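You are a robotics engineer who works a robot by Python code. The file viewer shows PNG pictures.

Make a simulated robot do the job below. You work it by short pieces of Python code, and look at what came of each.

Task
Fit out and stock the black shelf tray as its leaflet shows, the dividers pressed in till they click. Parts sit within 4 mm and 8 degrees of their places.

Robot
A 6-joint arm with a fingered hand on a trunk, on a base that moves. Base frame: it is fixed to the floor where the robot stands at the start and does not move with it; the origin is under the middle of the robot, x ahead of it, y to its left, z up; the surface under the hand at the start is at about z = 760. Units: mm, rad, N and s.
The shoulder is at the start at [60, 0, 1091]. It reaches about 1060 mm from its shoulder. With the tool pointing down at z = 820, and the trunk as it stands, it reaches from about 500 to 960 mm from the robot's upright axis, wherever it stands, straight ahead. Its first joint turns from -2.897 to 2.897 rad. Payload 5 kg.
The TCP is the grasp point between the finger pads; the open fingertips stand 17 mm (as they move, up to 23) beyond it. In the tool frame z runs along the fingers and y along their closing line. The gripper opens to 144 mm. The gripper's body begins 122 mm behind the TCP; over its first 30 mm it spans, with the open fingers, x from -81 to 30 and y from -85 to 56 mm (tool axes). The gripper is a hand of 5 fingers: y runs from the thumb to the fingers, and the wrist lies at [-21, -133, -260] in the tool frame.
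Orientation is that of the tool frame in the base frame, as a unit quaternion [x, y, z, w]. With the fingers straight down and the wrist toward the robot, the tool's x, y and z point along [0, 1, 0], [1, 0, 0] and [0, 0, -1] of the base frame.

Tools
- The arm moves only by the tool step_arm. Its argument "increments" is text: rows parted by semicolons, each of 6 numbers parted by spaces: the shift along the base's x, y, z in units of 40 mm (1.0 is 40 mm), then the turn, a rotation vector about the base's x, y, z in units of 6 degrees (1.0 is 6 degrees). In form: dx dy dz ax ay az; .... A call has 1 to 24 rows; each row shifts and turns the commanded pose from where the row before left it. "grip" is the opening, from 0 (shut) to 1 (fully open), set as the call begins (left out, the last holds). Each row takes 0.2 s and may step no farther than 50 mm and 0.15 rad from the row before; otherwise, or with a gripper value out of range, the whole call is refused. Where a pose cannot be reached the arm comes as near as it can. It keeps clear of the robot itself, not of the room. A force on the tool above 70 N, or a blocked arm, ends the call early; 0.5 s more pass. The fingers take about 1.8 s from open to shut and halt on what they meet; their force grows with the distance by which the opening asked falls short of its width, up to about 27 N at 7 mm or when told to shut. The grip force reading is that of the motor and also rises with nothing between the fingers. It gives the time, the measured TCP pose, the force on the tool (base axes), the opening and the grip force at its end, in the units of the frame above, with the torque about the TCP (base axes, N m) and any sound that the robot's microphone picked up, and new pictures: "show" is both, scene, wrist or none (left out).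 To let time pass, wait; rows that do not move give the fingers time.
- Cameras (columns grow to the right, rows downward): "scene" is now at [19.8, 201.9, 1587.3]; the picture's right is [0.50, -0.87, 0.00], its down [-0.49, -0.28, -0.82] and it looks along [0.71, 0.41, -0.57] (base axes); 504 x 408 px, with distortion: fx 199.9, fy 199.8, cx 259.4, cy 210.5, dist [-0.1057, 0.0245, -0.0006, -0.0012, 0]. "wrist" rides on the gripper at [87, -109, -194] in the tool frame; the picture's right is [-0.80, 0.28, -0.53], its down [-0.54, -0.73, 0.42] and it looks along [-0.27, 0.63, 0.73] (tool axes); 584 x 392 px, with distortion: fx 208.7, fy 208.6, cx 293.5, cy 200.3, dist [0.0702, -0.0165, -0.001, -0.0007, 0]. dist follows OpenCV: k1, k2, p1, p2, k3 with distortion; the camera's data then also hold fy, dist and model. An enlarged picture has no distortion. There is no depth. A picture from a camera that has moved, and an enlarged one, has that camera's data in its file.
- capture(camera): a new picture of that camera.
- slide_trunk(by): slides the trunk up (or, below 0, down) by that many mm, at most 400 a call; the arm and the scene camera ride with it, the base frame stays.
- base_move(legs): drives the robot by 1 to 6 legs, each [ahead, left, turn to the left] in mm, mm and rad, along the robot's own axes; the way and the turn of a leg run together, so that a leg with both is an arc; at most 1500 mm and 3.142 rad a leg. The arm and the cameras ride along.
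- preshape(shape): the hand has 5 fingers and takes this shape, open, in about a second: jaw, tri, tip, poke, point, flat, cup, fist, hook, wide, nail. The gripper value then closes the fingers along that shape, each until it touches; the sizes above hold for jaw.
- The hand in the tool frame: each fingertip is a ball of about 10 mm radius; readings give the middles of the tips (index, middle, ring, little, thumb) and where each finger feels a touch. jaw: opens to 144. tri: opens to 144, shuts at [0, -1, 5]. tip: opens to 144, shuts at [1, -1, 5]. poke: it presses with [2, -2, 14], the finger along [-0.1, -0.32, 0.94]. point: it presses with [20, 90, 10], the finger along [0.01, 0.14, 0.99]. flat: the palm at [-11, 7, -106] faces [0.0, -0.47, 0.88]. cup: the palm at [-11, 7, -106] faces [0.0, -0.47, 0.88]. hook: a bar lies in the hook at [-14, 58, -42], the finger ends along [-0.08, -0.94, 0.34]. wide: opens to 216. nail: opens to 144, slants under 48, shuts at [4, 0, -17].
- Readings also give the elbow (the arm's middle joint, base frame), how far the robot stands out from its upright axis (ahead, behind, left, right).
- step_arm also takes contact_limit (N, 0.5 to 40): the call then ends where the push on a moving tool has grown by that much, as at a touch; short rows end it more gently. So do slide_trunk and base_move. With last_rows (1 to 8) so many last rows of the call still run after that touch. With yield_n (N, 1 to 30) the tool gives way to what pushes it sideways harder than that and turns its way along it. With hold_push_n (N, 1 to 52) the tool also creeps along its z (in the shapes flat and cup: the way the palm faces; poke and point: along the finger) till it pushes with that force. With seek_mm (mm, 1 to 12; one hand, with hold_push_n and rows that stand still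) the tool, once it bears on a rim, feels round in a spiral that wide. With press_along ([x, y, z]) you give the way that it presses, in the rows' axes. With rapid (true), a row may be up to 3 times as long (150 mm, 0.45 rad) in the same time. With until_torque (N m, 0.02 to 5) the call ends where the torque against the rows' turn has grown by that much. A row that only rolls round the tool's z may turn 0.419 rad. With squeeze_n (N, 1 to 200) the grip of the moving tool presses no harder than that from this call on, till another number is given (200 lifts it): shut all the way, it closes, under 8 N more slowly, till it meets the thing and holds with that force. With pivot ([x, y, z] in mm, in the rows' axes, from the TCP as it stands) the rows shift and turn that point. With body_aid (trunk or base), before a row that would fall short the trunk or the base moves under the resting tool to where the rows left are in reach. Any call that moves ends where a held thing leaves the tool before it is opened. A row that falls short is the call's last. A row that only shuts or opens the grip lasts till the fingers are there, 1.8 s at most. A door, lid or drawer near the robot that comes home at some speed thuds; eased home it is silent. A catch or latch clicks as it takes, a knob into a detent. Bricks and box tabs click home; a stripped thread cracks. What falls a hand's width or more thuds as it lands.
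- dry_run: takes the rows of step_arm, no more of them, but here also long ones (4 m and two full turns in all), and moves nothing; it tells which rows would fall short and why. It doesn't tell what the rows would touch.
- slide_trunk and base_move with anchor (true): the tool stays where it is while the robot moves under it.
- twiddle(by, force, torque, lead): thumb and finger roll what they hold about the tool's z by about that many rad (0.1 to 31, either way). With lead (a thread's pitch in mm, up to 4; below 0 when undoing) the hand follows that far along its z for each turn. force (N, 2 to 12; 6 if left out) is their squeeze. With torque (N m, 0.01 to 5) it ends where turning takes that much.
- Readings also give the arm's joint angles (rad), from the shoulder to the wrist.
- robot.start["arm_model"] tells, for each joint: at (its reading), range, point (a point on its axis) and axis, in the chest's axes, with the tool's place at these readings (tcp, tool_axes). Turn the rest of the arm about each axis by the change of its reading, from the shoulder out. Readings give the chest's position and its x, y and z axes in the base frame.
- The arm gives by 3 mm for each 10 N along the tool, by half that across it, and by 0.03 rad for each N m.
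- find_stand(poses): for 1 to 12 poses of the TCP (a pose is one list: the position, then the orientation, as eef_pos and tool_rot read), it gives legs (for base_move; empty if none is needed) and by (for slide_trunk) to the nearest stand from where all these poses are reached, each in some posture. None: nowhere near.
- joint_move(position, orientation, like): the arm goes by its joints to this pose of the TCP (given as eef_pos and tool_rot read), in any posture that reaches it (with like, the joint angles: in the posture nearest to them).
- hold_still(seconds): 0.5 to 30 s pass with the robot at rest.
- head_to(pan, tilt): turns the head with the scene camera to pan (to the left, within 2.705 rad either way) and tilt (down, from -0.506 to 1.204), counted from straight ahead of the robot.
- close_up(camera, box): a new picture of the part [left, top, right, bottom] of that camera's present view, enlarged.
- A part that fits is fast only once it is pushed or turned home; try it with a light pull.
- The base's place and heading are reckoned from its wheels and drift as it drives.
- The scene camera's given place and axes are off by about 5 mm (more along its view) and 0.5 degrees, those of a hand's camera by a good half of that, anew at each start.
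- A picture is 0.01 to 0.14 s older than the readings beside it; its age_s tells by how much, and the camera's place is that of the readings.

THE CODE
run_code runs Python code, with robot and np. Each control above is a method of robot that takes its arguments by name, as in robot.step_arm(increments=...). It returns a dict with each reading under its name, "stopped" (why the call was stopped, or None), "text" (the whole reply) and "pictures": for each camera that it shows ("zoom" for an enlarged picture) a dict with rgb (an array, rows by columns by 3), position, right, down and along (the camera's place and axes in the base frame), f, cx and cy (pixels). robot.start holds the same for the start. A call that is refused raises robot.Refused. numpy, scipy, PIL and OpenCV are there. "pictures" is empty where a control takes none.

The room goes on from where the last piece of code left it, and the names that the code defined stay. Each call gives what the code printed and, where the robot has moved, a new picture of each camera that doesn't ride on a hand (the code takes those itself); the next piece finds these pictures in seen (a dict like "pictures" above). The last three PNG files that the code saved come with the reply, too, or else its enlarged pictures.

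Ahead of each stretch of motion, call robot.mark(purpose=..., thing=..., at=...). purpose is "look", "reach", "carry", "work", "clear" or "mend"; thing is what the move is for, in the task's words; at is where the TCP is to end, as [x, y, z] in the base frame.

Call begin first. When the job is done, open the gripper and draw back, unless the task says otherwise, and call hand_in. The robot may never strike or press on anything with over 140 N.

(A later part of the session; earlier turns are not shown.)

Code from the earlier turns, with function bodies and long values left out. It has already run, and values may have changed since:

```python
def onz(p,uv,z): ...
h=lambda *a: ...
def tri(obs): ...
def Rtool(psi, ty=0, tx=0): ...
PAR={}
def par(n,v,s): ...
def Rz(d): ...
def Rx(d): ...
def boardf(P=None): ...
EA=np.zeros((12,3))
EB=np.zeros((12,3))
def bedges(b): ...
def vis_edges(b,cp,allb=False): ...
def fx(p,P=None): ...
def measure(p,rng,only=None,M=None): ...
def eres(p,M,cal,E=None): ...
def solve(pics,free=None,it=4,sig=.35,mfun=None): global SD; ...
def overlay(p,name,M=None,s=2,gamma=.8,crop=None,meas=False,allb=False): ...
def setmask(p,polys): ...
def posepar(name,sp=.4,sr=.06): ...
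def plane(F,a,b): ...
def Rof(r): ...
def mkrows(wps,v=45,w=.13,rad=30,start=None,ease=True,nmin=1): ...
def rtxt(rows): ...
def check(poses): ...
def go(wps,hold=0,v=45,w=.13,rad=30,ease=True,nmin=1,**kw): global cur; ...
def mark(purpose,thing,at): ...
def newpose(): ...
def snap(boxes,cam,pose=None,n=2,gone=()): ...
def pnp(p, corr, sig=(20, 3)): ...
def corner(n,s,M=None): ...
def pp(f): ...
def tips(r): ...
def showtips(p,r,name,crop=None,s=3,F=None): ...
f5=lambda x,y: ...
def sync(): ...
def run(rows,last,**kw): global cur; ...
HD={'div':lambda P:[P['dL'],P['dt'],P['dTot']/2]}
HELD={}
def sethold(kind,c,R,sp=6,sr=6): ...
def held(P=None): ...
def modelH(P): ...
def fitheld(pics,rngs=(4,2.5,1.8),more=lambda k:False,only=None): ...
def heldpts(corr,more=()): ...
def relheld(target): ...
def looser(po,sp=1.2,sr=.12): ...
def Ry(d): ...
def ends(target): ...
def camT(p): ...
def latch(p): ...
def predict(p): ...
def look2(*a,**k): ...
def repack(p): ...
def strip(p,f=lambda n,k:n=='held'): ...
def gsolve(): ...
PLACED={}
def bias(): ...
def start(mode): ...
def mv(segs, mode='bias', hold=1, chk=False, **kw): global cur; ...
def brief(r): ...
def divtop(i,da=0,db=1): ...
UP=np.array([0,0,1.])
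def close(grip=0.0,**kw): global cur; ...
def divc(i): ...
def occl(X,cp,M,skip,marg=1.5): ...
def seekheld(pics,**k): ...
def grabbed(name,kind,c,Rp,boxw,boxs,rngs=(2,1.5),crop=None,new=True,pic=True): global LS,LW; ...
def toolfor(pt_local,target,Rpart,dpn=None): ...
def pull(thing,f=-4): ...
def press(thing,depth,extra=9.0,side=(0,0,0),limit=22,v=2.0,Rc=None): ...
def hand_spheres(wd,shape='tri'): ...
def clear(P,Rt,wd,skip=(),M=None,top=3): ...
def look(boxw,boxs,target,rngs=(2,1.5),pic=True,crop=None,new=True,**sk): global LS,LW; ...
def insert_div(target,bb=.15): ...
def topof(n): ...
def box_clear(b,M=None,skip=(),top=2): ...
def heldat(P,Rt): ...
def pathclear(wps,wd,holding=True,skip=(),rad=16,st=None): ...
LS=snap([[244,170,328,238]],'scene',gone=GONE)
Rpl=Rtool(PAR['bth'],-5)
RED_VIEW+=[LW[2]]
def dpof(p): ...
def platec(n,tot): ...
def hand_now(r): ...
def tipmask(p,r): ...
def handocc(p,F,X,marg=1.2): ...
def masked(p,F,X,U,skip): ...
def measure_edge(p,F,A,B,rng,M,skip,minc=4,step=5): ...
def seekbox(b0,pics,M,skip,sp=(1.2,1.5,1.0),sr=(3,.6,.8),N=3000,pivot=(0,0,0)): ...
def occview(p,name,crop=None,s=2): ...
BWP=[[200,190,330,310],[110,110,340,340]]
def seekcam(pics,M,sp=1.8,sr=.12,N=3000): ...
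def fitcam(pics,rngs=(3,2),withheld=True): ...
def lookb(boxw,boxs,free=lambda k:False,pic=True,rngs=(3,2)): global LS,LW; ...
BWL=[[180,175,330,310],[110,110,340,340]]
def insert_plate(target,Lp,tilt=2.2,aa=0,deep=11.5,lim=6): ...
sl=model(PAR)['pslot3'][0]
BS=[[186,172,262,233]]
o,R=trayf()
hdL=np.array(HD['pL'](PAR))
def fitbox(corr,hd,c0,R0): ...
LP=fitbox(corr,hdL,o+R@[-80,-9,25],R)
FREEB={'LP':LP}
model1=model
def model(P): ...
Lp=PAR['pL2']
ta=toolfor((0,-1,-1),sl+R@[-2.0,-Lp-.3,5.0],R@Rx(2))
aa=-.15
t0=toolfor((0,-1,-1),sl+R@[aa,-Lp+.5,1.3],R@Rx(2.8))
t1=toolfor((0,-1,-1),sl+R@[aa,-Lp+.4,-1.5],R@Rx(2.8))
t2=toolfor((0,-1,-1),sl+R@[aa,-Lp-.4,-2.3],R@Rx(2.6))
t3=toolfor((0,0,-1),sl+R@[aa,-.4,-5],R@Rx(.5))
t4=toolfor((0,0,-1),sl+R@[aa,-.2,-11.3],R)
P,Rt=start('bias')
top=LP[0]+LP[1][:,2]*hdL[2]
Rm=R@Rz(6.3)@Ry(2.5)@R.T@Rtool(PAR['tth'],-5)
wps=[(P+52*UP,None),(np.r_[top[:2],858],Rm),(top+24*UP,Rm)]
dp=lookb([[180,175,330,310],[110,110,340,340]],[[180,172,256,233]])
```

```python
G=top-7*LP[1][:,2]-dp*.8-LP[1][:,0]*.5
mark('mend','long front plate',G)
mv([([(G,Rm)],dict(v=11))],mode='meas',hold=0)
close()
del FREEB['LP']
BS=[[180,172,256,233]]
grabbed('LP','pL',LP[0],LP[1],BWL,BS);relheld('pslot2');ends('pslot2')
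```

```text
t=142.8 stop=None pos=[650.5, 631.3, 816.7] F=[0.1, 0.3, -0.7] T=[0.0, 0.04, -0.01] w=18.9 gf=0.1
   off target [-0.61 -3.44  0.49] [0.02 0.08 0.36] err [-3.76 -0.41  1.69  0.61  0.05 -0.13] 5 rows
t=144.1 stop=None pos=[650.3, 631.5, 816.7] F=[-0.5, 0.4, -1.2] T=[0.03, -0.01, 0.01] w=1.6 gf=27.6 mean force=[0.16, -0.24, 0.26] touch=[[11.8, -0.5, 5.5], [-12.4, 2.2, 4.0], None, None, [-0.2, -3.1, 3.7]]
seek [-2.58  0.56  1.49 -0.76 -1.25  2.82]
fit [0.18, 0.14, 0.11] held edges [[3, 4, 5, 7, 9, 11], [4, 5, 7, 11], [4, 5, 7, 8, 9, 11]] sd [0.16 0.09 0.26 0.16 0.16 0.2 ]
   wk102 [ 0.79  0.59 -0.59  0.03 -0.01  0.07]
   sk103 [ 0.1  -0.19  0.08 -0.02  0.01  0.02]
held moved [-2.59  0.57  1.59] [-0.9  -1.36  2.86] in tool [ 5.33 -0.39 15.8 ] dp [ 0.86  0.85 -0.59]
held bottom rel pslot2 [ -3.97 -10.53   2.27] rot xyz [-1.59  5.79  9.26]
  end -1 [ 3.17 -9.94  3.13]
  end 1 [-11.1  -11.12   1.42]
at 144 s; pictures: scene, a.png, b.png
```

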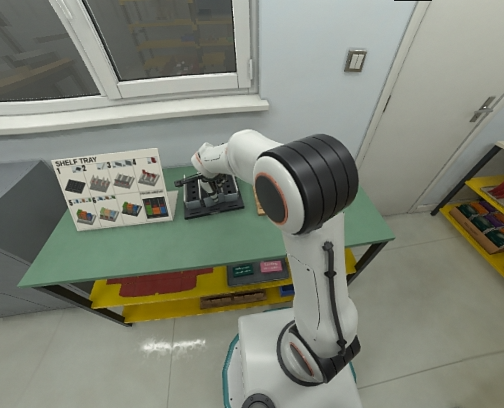

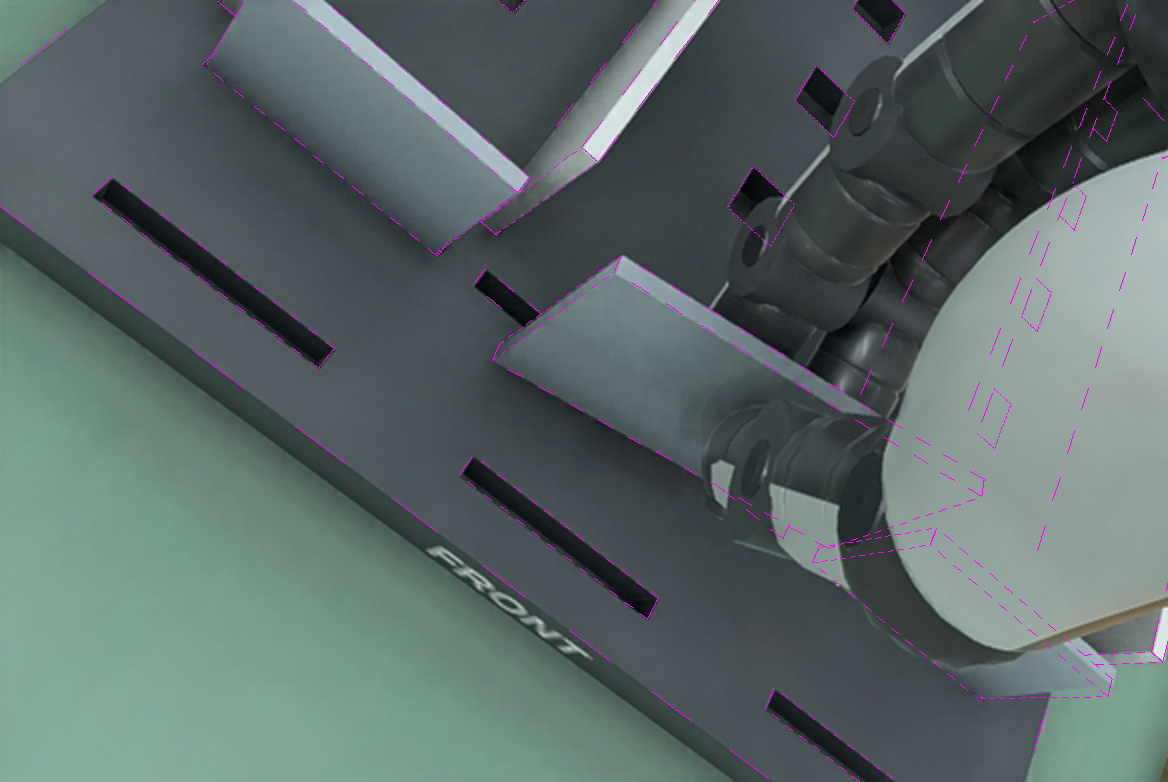

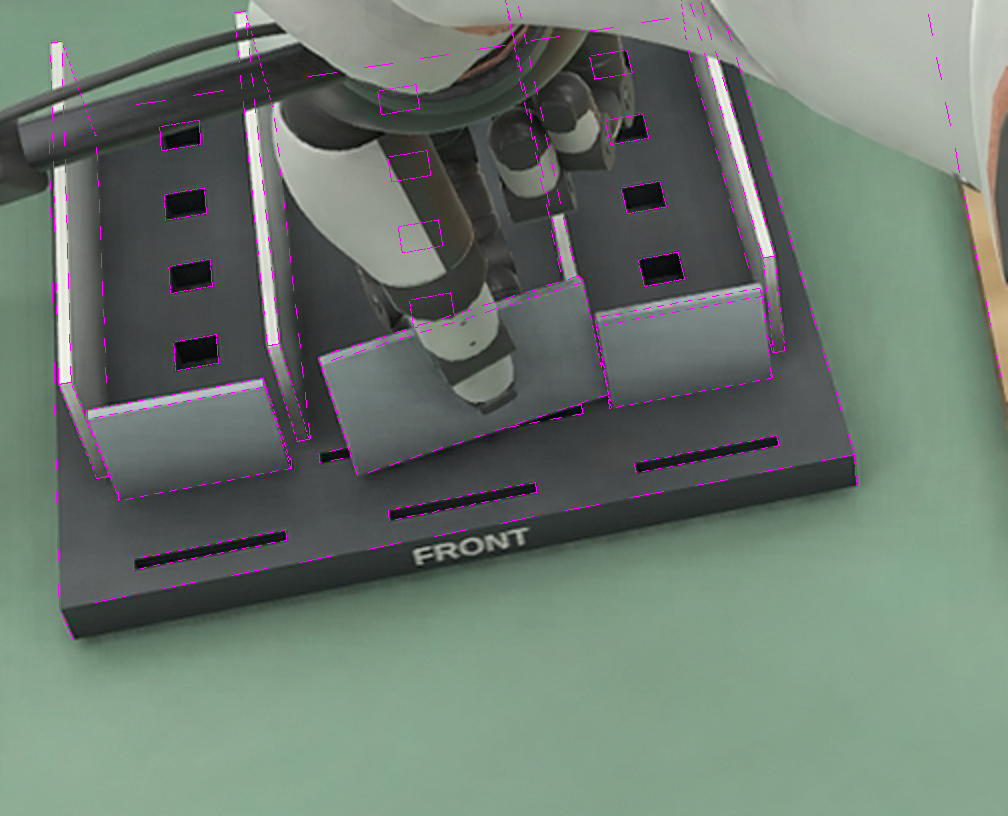

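```python
sl=model(PAR)['pslot2'][0];Lp=PAR['pL1'];P,Rt=start('meas')
t0=toolfor((0,1,-1),sl+R@[0,Lp-.6,3.0],R@Rx(-2.2))
mark('mend','long front plate into its slot',toolfor((0,0,-1),sl-10*UP,R)[0])
mv([([(P+R@[0,8,3.5],Rt),t0],dict(v=4.5,w=.04,ease=False,rad=2))],mode='meas')
HELD['dp']=HELD['dp']*1.5
look(BWL,BS,'pslot2',sp=(1,.8,.8),sr=(1,2,1.5))
```

```text
t=146.0 stop=None pos=[646.2, 642.0, 817.8] F=[-0.2, -0.1, 0.0] T=[-0.02, -0.01, -0.01] w=0.0 gf=27.4 touch=[[11.7, -0.4, 5.6], [-13.8, 2.3, 4.7], None, None, [0.1, -3.4, 3.8]]
   off target [ 0.53  1.45 -1.51] [0.26 0.25 0.05] err [-3.43  1.24  0.18  0.83 -0.05 -0.18] 8 rows
seek [-0.07 -0.21 -0.41 -0.91  0.7   0.64]
fit [0.15, 0.16, 0.1] held edges [[2, 4, 5, 7, 9, 11], [4, 5, 7, 9, 11], [4, 5, 7, 8, 9, 10]] sd [0.21 0.06 0.28 0.15 0.15 0.18]
   wk104 [ 0.96  0.45 -0.4  -0.02  0.04  0.01]
   sk105 [ 0.01 -0.03 -0.06 -0.02 -0.    0.01]
held bottom rel pslot2 [-0.38  0.41  3.93] rot xyz [-2.62  0.9   0.73]
  end -1 [0.2  0.46 5.94]
  end 1 [-0.96  0.36  1.91]
   moved in hand [-0.1  -0.21 -0.41] [-0.78  0.84  0.76] dp [ 0.84  0.42 -0.5 ]
at 146 s; pictures: scene, a.png, b.png
```

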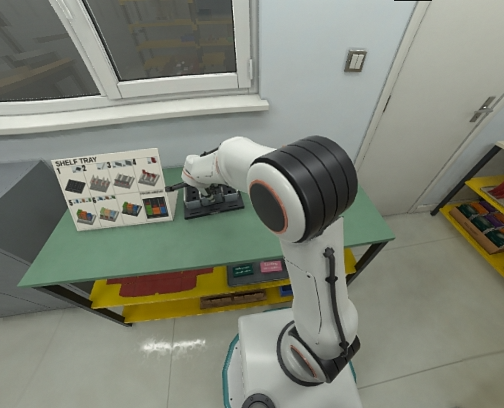

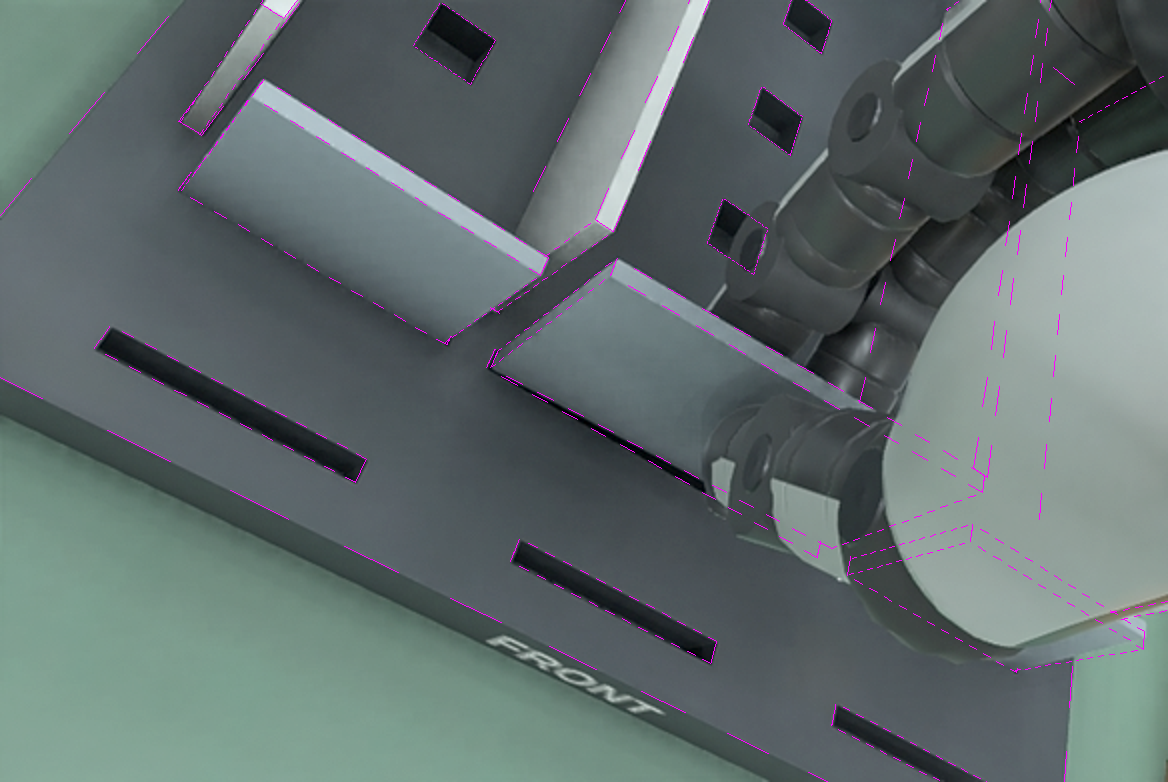

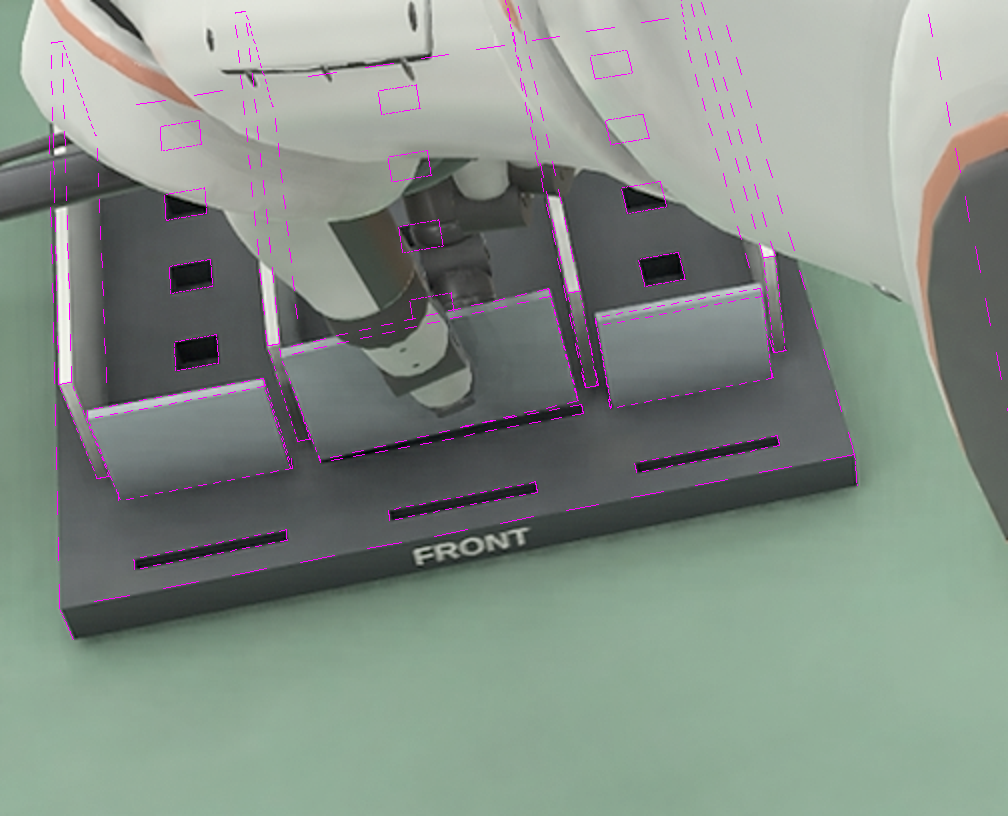

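```python
insert_plate('pslot2',PAR['pL1'],tilt=2.4,aa=-.3,deep=11.3,lim=5)
HELD['dp']=HELD['dp']*1.5
look(BWL,BS,'pslot2',sp=(.8,.6,.8),sr=(1.5,1.5,.8))
```

```text
t=148.5 stop=None pos=[647.8, 639.0, 804.1] F=[0.5, 0.2, 1.2] T=[0.04, -0.03, 0.03] w=0.1 gf=26.8 touch=[[12.5, -0.2, 5.3], [-12.3, 3.0, 4.2], None, None, [-0.5, -3.6, 3.7]]
   off target [ 1.32 -0.78  1.7 ] [-0.25  0.14  0.01] err [-2.11  0.45  1.88  0.59  0.09 -0.18] 12 rows
seek [ 0.43  0.12  0.08  0.23 -0.33  0.3 ]
fit [0.15, 0.14, 0.09] held edges [[3, 5, 7, 9, 11], [5, 7, 9, 11], [5, 7, 8, 9]] sd [0.27 0.11 0.43 0.21 0.61 0.29]
   sk107 [-0.03 -0.06  0.01 -0.02 -0.    0.01]
   wk106 [-0.29  0.68  0.51 -0.03  0.05  0.08]
held bottom rel pslot2 [ 0.06 -0.46 -9.74] rot xyz [-0.12 -0.41  0.02]
  end -1 [ 0.08 -0.46 -9.65]
  end 1 [ 0.05 -0.46 -9.84]
   moved in hand [0.31 0.11 0.31] [ 0.07 -0.48  0.09] dp [-0.38  0.78  0.4 ]
at 149 s; pictures: scene, a.png, b.png
```

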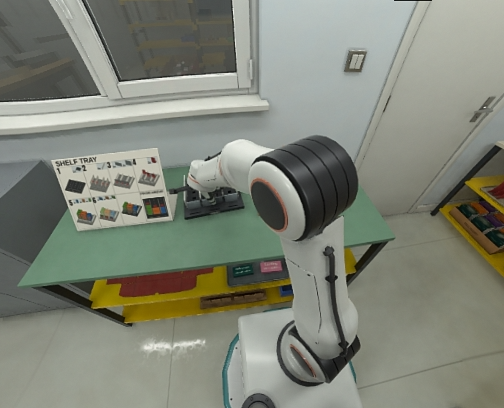

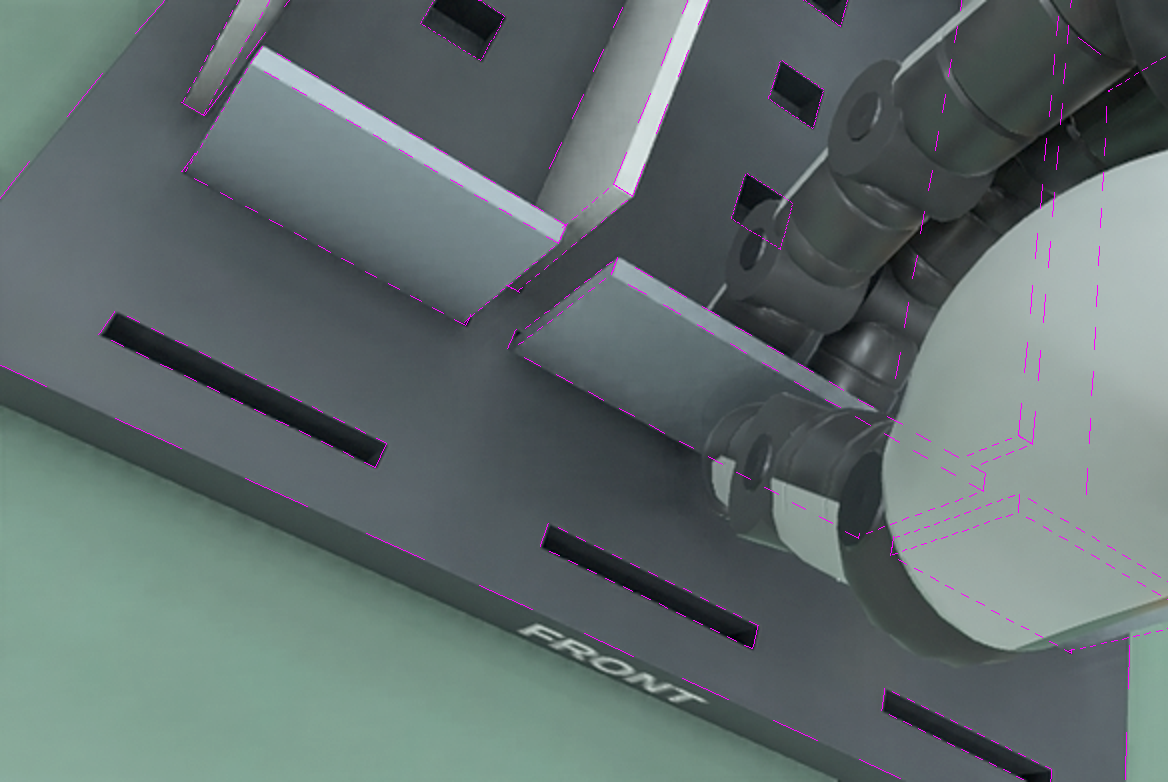

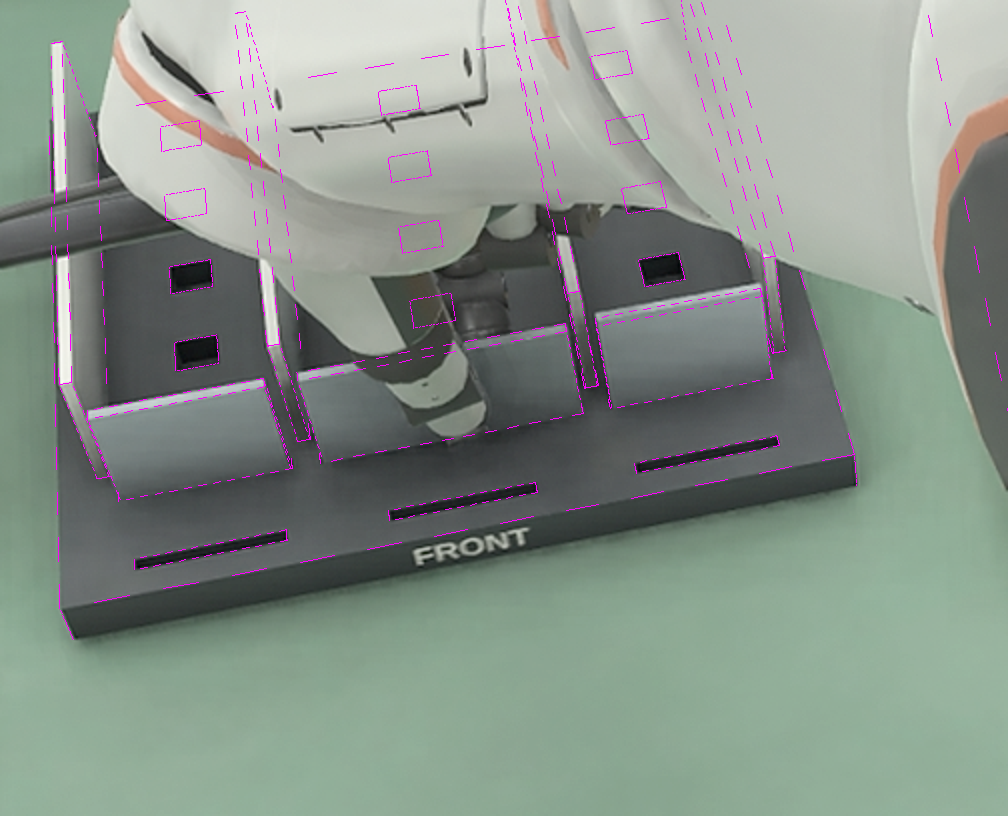

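```python
PLACED['P2']=('pslot2',[0,0,19.6],[2,PAR['pL1'],19.6],'plate')
ob,Rb=boardf();b=model(PAR)['red1'];r0=b[0]-b[2][2]*UP
A_,B_=RED_VIEW[2],RED_VIEW[4]
for n,obs in dict(footBL=[(A_,h(326,397)),(B_,h(372,137))],ribBL=[(A_,h(307,463)),(B_,h(541,153)),(RED_VIEW[0],h(278,381))],ribBR=[(A_,h(261,544)),(B_,h(577,178)),(RED_VIEW[0],h(238,447))],footBR=[(A_,h(203,581)),(RED_VIEW[0],h(194,484))]).items():
    X,e=tri([(fx(p),u) for p,u in obs]);print(n,Rb.T@(X-r0),e)
print(Rb.T@(onz(fx(A_),[h(326,397),h(203,581)],r0[2]+4)-r0).T)
print({k:round(PAR[k],2) for k in('rw','rt','rH','hw','hd','ha','hs')})
for n in('red2','red3'):
    for ty in(0,15,25,32): print(n,ty,clear(topof(n)-6*UP,Rtool(PAR['bth'],ty,),14,skip=(n,'board'),top=3))
```

```text
footBL [23.82 19.18  5.22] [np.float64(0.9), np.float64(0.9)]
ribBL [21.28  7.28 45.45] [np.float64(0.2), np.float64(0.2), np.float64(0.2)]
ribBR [22.2  -6.53 44.93] [np.float64(0.3), np.float64(0.4), np.float64(0.2)]
footBR [ 25.7  -19.9    2.13] [np.float64(0.1), np.float64(0.1)]
[[ 24.92  25.41]
 [ 19.52 -19.54]
 [  4.     4.  ]]
{'rw': np.float64(19.85), 'rt': np.float64(2.43), 'rH': np.float64(69.79), 'hw': np.float64(7.34), 'hd': np.float64(7.31), 'ha': np.float64(-18.05), 'hs': np.float64(40.19)}
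red2 0 [(13.2, 'soy1', [15.0, 42.0, -32.0]), (24.9, 'lime3', [-12.0, 59.0, -40.0]), (26.3, 'lime2', [-12.0, 59.0, -40.0])]
red2 15 [(18.4, 'lime3', [-12.0, 59.0, -40.0]), (20.7, 'soy1', [14.0, 32.0, -15.0]), (26.7, 'tag2', [0.0, -18.0, 5.0])]
red2 25 [(8.7, 'lime3', [-35.0, 40.0, -68.0]), (23.1, 'soy1', [14.0, 29.0, -9.0]), (26.2, 'red3', [-35.0, 10.0, -62.0])]
red2 32 [(2.8, 'lime3', [-35.0, 40.0, -79.0]), (16.6, 'red3', [-54.0, 5.0, -72.0]), (24.6, 'soy1', [14.0, 26.0, -5.0])]
red3 0 [(-11.5, 'lime3', [-12.0, 59.0, -40.0]), (26.7, 'tag3', [0.0, -18.0, 5.0]), (31.1, 'red2', [12.0, 17.0, 6.0])]
red3 15 [(-4.1, 'lime3', [-12.0, 59.0, -40.0]), (26.8, 'tag3', [0.0, -18.0, 5.0]), (30.1, 'red2', [12.0, 17.0, 6.0])]
red3 25 [(-0.1, 'lime3', [15.0, 42.0, -32.0]), (27.0, 'tag3', [0.0, -18.0, 5.0]), (29.8, 'red2', [12.0, 17.0, 6.0])]
red3 32 [(-1.6, 'lime3', [15.0, 42.0, -32.0]), (27.2, 'tag3', [0.0, -18.0, 5.0]), (29.9, 'red2', [12.0, 17.0, 6.0])]
at 149 s; pictures: none, as the robot has not moved
```

```python
P,Rt=start('bias');mark('clear','long front plate',P+45*UP)
close(0.12)
def redparts(n,b):
    c,Rr=b[0],b[1];z0=-b[2][2]
    return {n+'foot':(c+Rr@[13.8,0,z0+2],Rr,np.array([11.3,19.85,2.]),'box'),n+'rib':(c+Rr@[12.2,0,z0+24.5],Rr,np.array([9.8,7,20.5]),'box')}
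top=topof('red2');Rr2=Rtool(PAR['bth'],3)
via=ob+Rb@[-115,60,0];via[2]=872
wps=[(np.r_[P[:2],858],None),(via,Rpl),(np.r_[(top-Rb@[12,0,0])[:2],884],Rr2),(top+26*UP,Rr2)]
pathclear(wps+[(top-6*UP,None)],17,holding=False,skip=('P2','red2'),rad=18)
```

```text
t=150.0 stop=None pos=[646.6, 640.2, 802.2] F=[-0.9, 1.1, 0.3] T=[0.01, 0.03, -0.02] w=18.4 gf=0.0 mean force=[-0.06, 0.29, 1.07]
hand [(14.9, 'soy1'), (17.8, 'D3'), (19.7, 'red1'), (22.5, 'tray')] part []
at 150 s; pictures: scene
```

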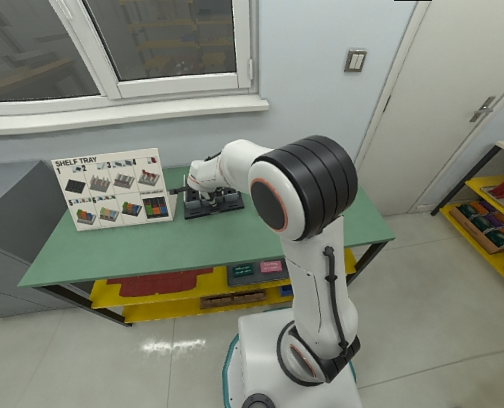

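```python
mark('reach','first red backstop',top-6*UP)
mv([([(P+14*UP,None)],dict(v=14,ease=False)),(wps,dict(v=42,rad=18))],chk=True)
dp=lookb([[180,190,360,345],[110,110,340,340]],[[276,150,360,218],[172,160,256,228]]);overlay(LS[1],'c')
```

```text
ik err 0.0 min [-0.48  0.04  1.72 -0.96  0.46 -1.1 ] max [0.53 0.3  2.03 0.4  0.78 0.96] step [0.11 0.07 0.09 0.17 0.09 0.25]
t=154.2 stop=None pos=[777.7, 182.9, 867.0] F=[-0.8, -0.6, -0.7] T=[-0.01, 0.03, 0.01] w=18.4 gf=0.1
   off target [-0.61  0.11  0.25] [0.08 0.22 0.17] err [-3.98  1.24  0.74  0.81  0.19 -0.2 ] 16 rows
fit [0.26, 0.31, 0.26, 0.14] [ 1.64 -0.21  0.2  -0.06 -0.03 -0.01] dp [ 1.73 -0.43  0.3 ]
at 154 s; pictures: scene, a.png, b.png, c.png
```

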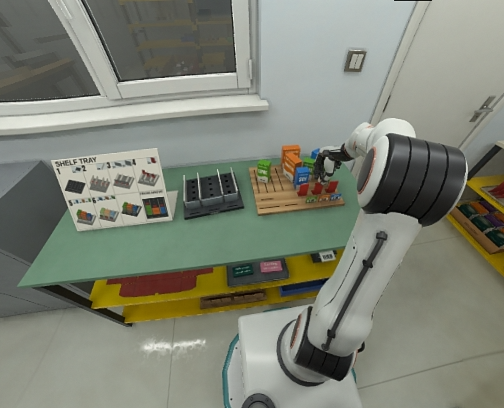

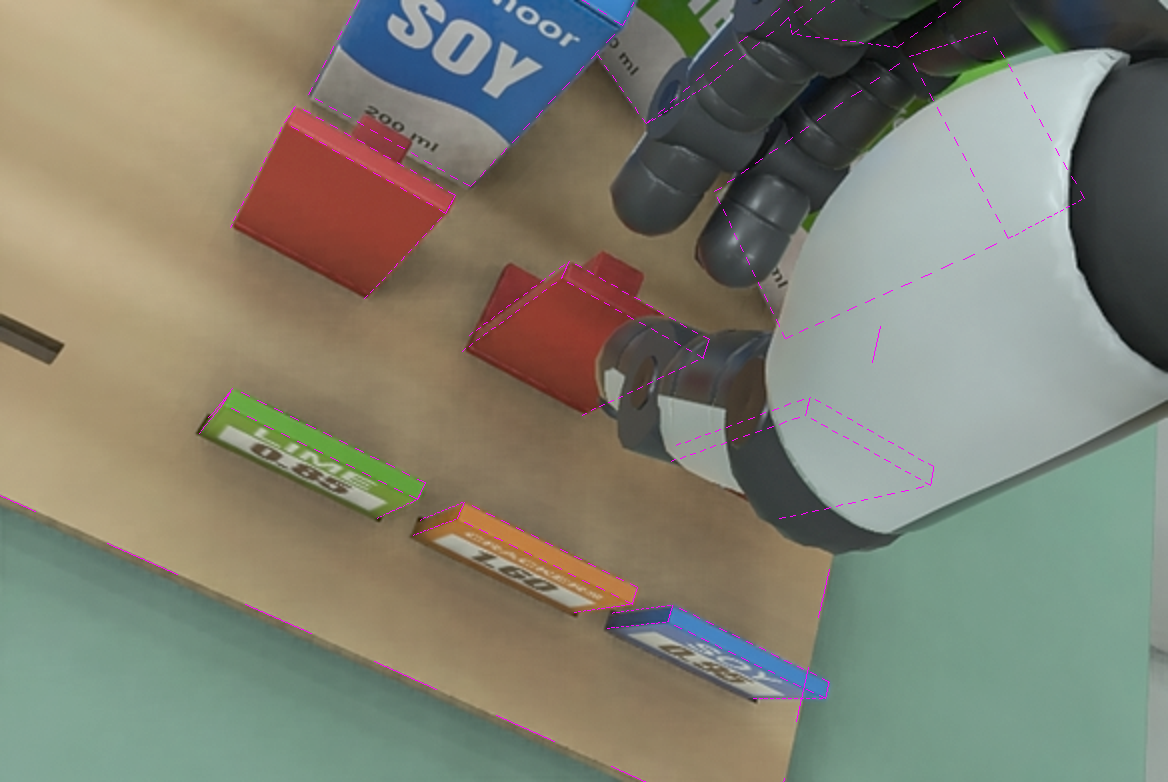

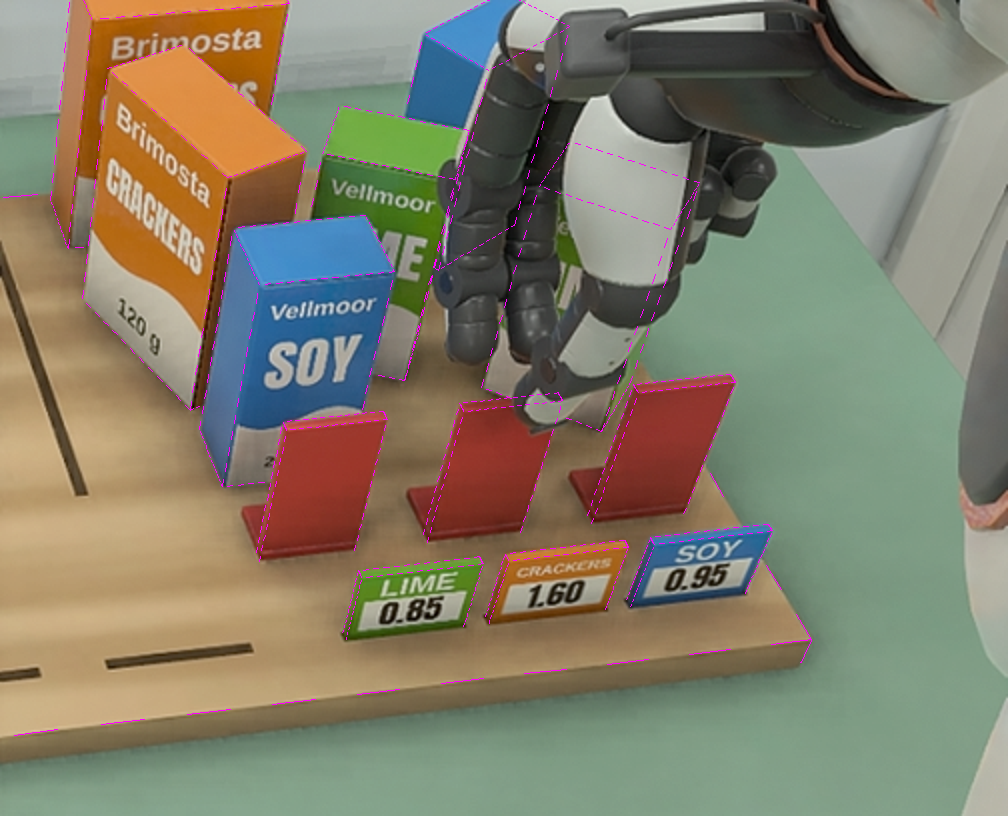

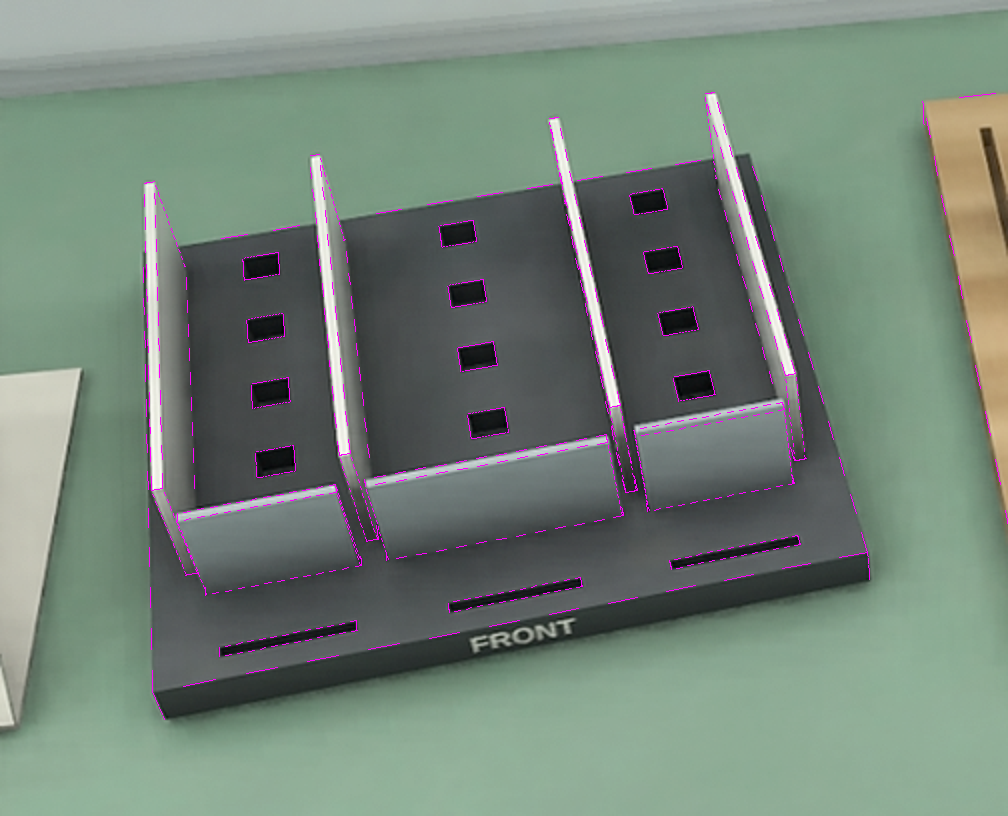

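```python
Rr2=Rtool(PAR['bth'],3,-4)
G=top-6*UP-dp*.8
mark('reach','first red backstop',G)
mv([([(G,Rr2)],dict(v=12))],mode='meas',hold=0)
close()
HD['r']=lambda P:[P['rt'],P['rw'],P['rH']/2]
for k,v in dict(fa=25,ft=4,ra=22,rz=45,rb=7).items(): par('R_'+k,v,1)
def redparts(n,b,P=None):
    P=PAR if P is None else P;c,Rr=b[0],b[1];z0=-b[2][2];t=b[2][0]
    return {n+'foot':(c+Rr@[(P['R_fa']+t)/2,0,z0+P['R_ft']/2],Rr,np.array([(P['R_fa']-t)/2,b[2][1],P['R_ft']/2]),'box'),n+'rib':(c+Rr@[(P['R_ra']+t)/2,0,z0+(P['R_rz']+P['R_ft'])/2],Rr,np.array([(P['R_ra']-t)/2,P['R_rb'],(P['R_rz']-P['R_ft'])/2]),'box')}
def modelH(P):
    M=model(P);M['held']=held(P)
    if HELD['kind']=='r': M.update(redparts('held',M['held'],P))
    return M
_occl=occl
def occl(X,cp,M,skip,marg=1.5):
    if skip.startswith('held') and len([k for k in M if k.startswith('held')])>1:
        return _occl(X,cp,{k:v for k,v in M.items() if not k.startswith('held')},'held',marg)|_occl(X,cp,{k:v for k,v in M.items() if k.startswith('held')},skip,-.3)
    return _occl(X,cp,M,skip,marg)
_masked=masked
def masked(p,F,X,U,skip): return _masked(p,F,X,U,'held' if skip.startswith('held') else skip)
_vis=vis_edges
def measure(p,rng,only=None,M=None):
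    M=model(PAR) if M is None else M
    M={k:v for k,v in M.items() if k not in p.get('gone',())}; F=fx(p); out=[]
    for n,b in M.items():
        if only and not only('held' if n.startswith('held') else n): continue
        if n in p.get('ignore',()): continue
        A,B=bedges(b)
        for k in vis_edges(b,F['position']):
            if n in('heldfoot','heldrib') and (EA[k,0]==-1 and EB[k,0]==-1 or (n=='heldrib' and EA[k,2]==-1 and EB[k,2]==-1)): continue
            U=measure_edge(p,F,A[k],B[k],rng,M,n)
            if U is not None: out.append((n,k,U))
    p['meas']=out;repack(p)
b=model(PAR)['red2'];BWR=[[205,195,320,300],[110,110,340,340]]
grabbed('red2','r',b[0],b[1],BWR,[[296,163,346,204]])
```

```text
t=155.5 stop=None pos=[777.5, 182.7, 835.9] F=[0.3, -0.5, 3.3] T=[0.01, -0.09, -0.01] w=18.7 gf=0.0 touch=[None, [-5.5, 14.2, 15.8], None, None, None]
   off target [ 0.58 -0.44  1.39] [ 0.07 -0.36 -0.06] err [-3.41  0.81  2.13  0.9  -0.17 -0.19] 4 rows
t=156.6 stop=None pos=[778.6, 182.5, 836.6] F=[1.0, 1.3, 2.9] T=[0.0, -0.06, 0.03] w=9.6 gf=27.5 mean force=[1.0, 0.41, 4.6] touch=[None, [-8.5, 1.9, 10.6], None, None, [0.2, -5.3, 3.8]]
seek [-0.97 -0.31 -0.64  0.6  -0.98 -1.71]
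fit [0.41, 0.28, 0.3] held edges [[3, 5, 7, 9, 11], [5, 7, 9, 11], [5, 7, 8, 9, 11]] sd [0.27 0.06 0.29 0.1  0.12 0.23]
   wk110 [ 0.62  0.23 -0.15 -0.21 -0.18 -0.11]
   sk111 [ 0.55 -0.16 -0.34 -0.03  0.03  0.05]
held moved [-1.09 -0.13  0.28] [ 0.39 -1.92 -1.63] in tool [-0.39 -4.58 30.67] dp [ 1.15 -0.72  0.45]
at 157 s; pictures: scene, a.png, b.png
```

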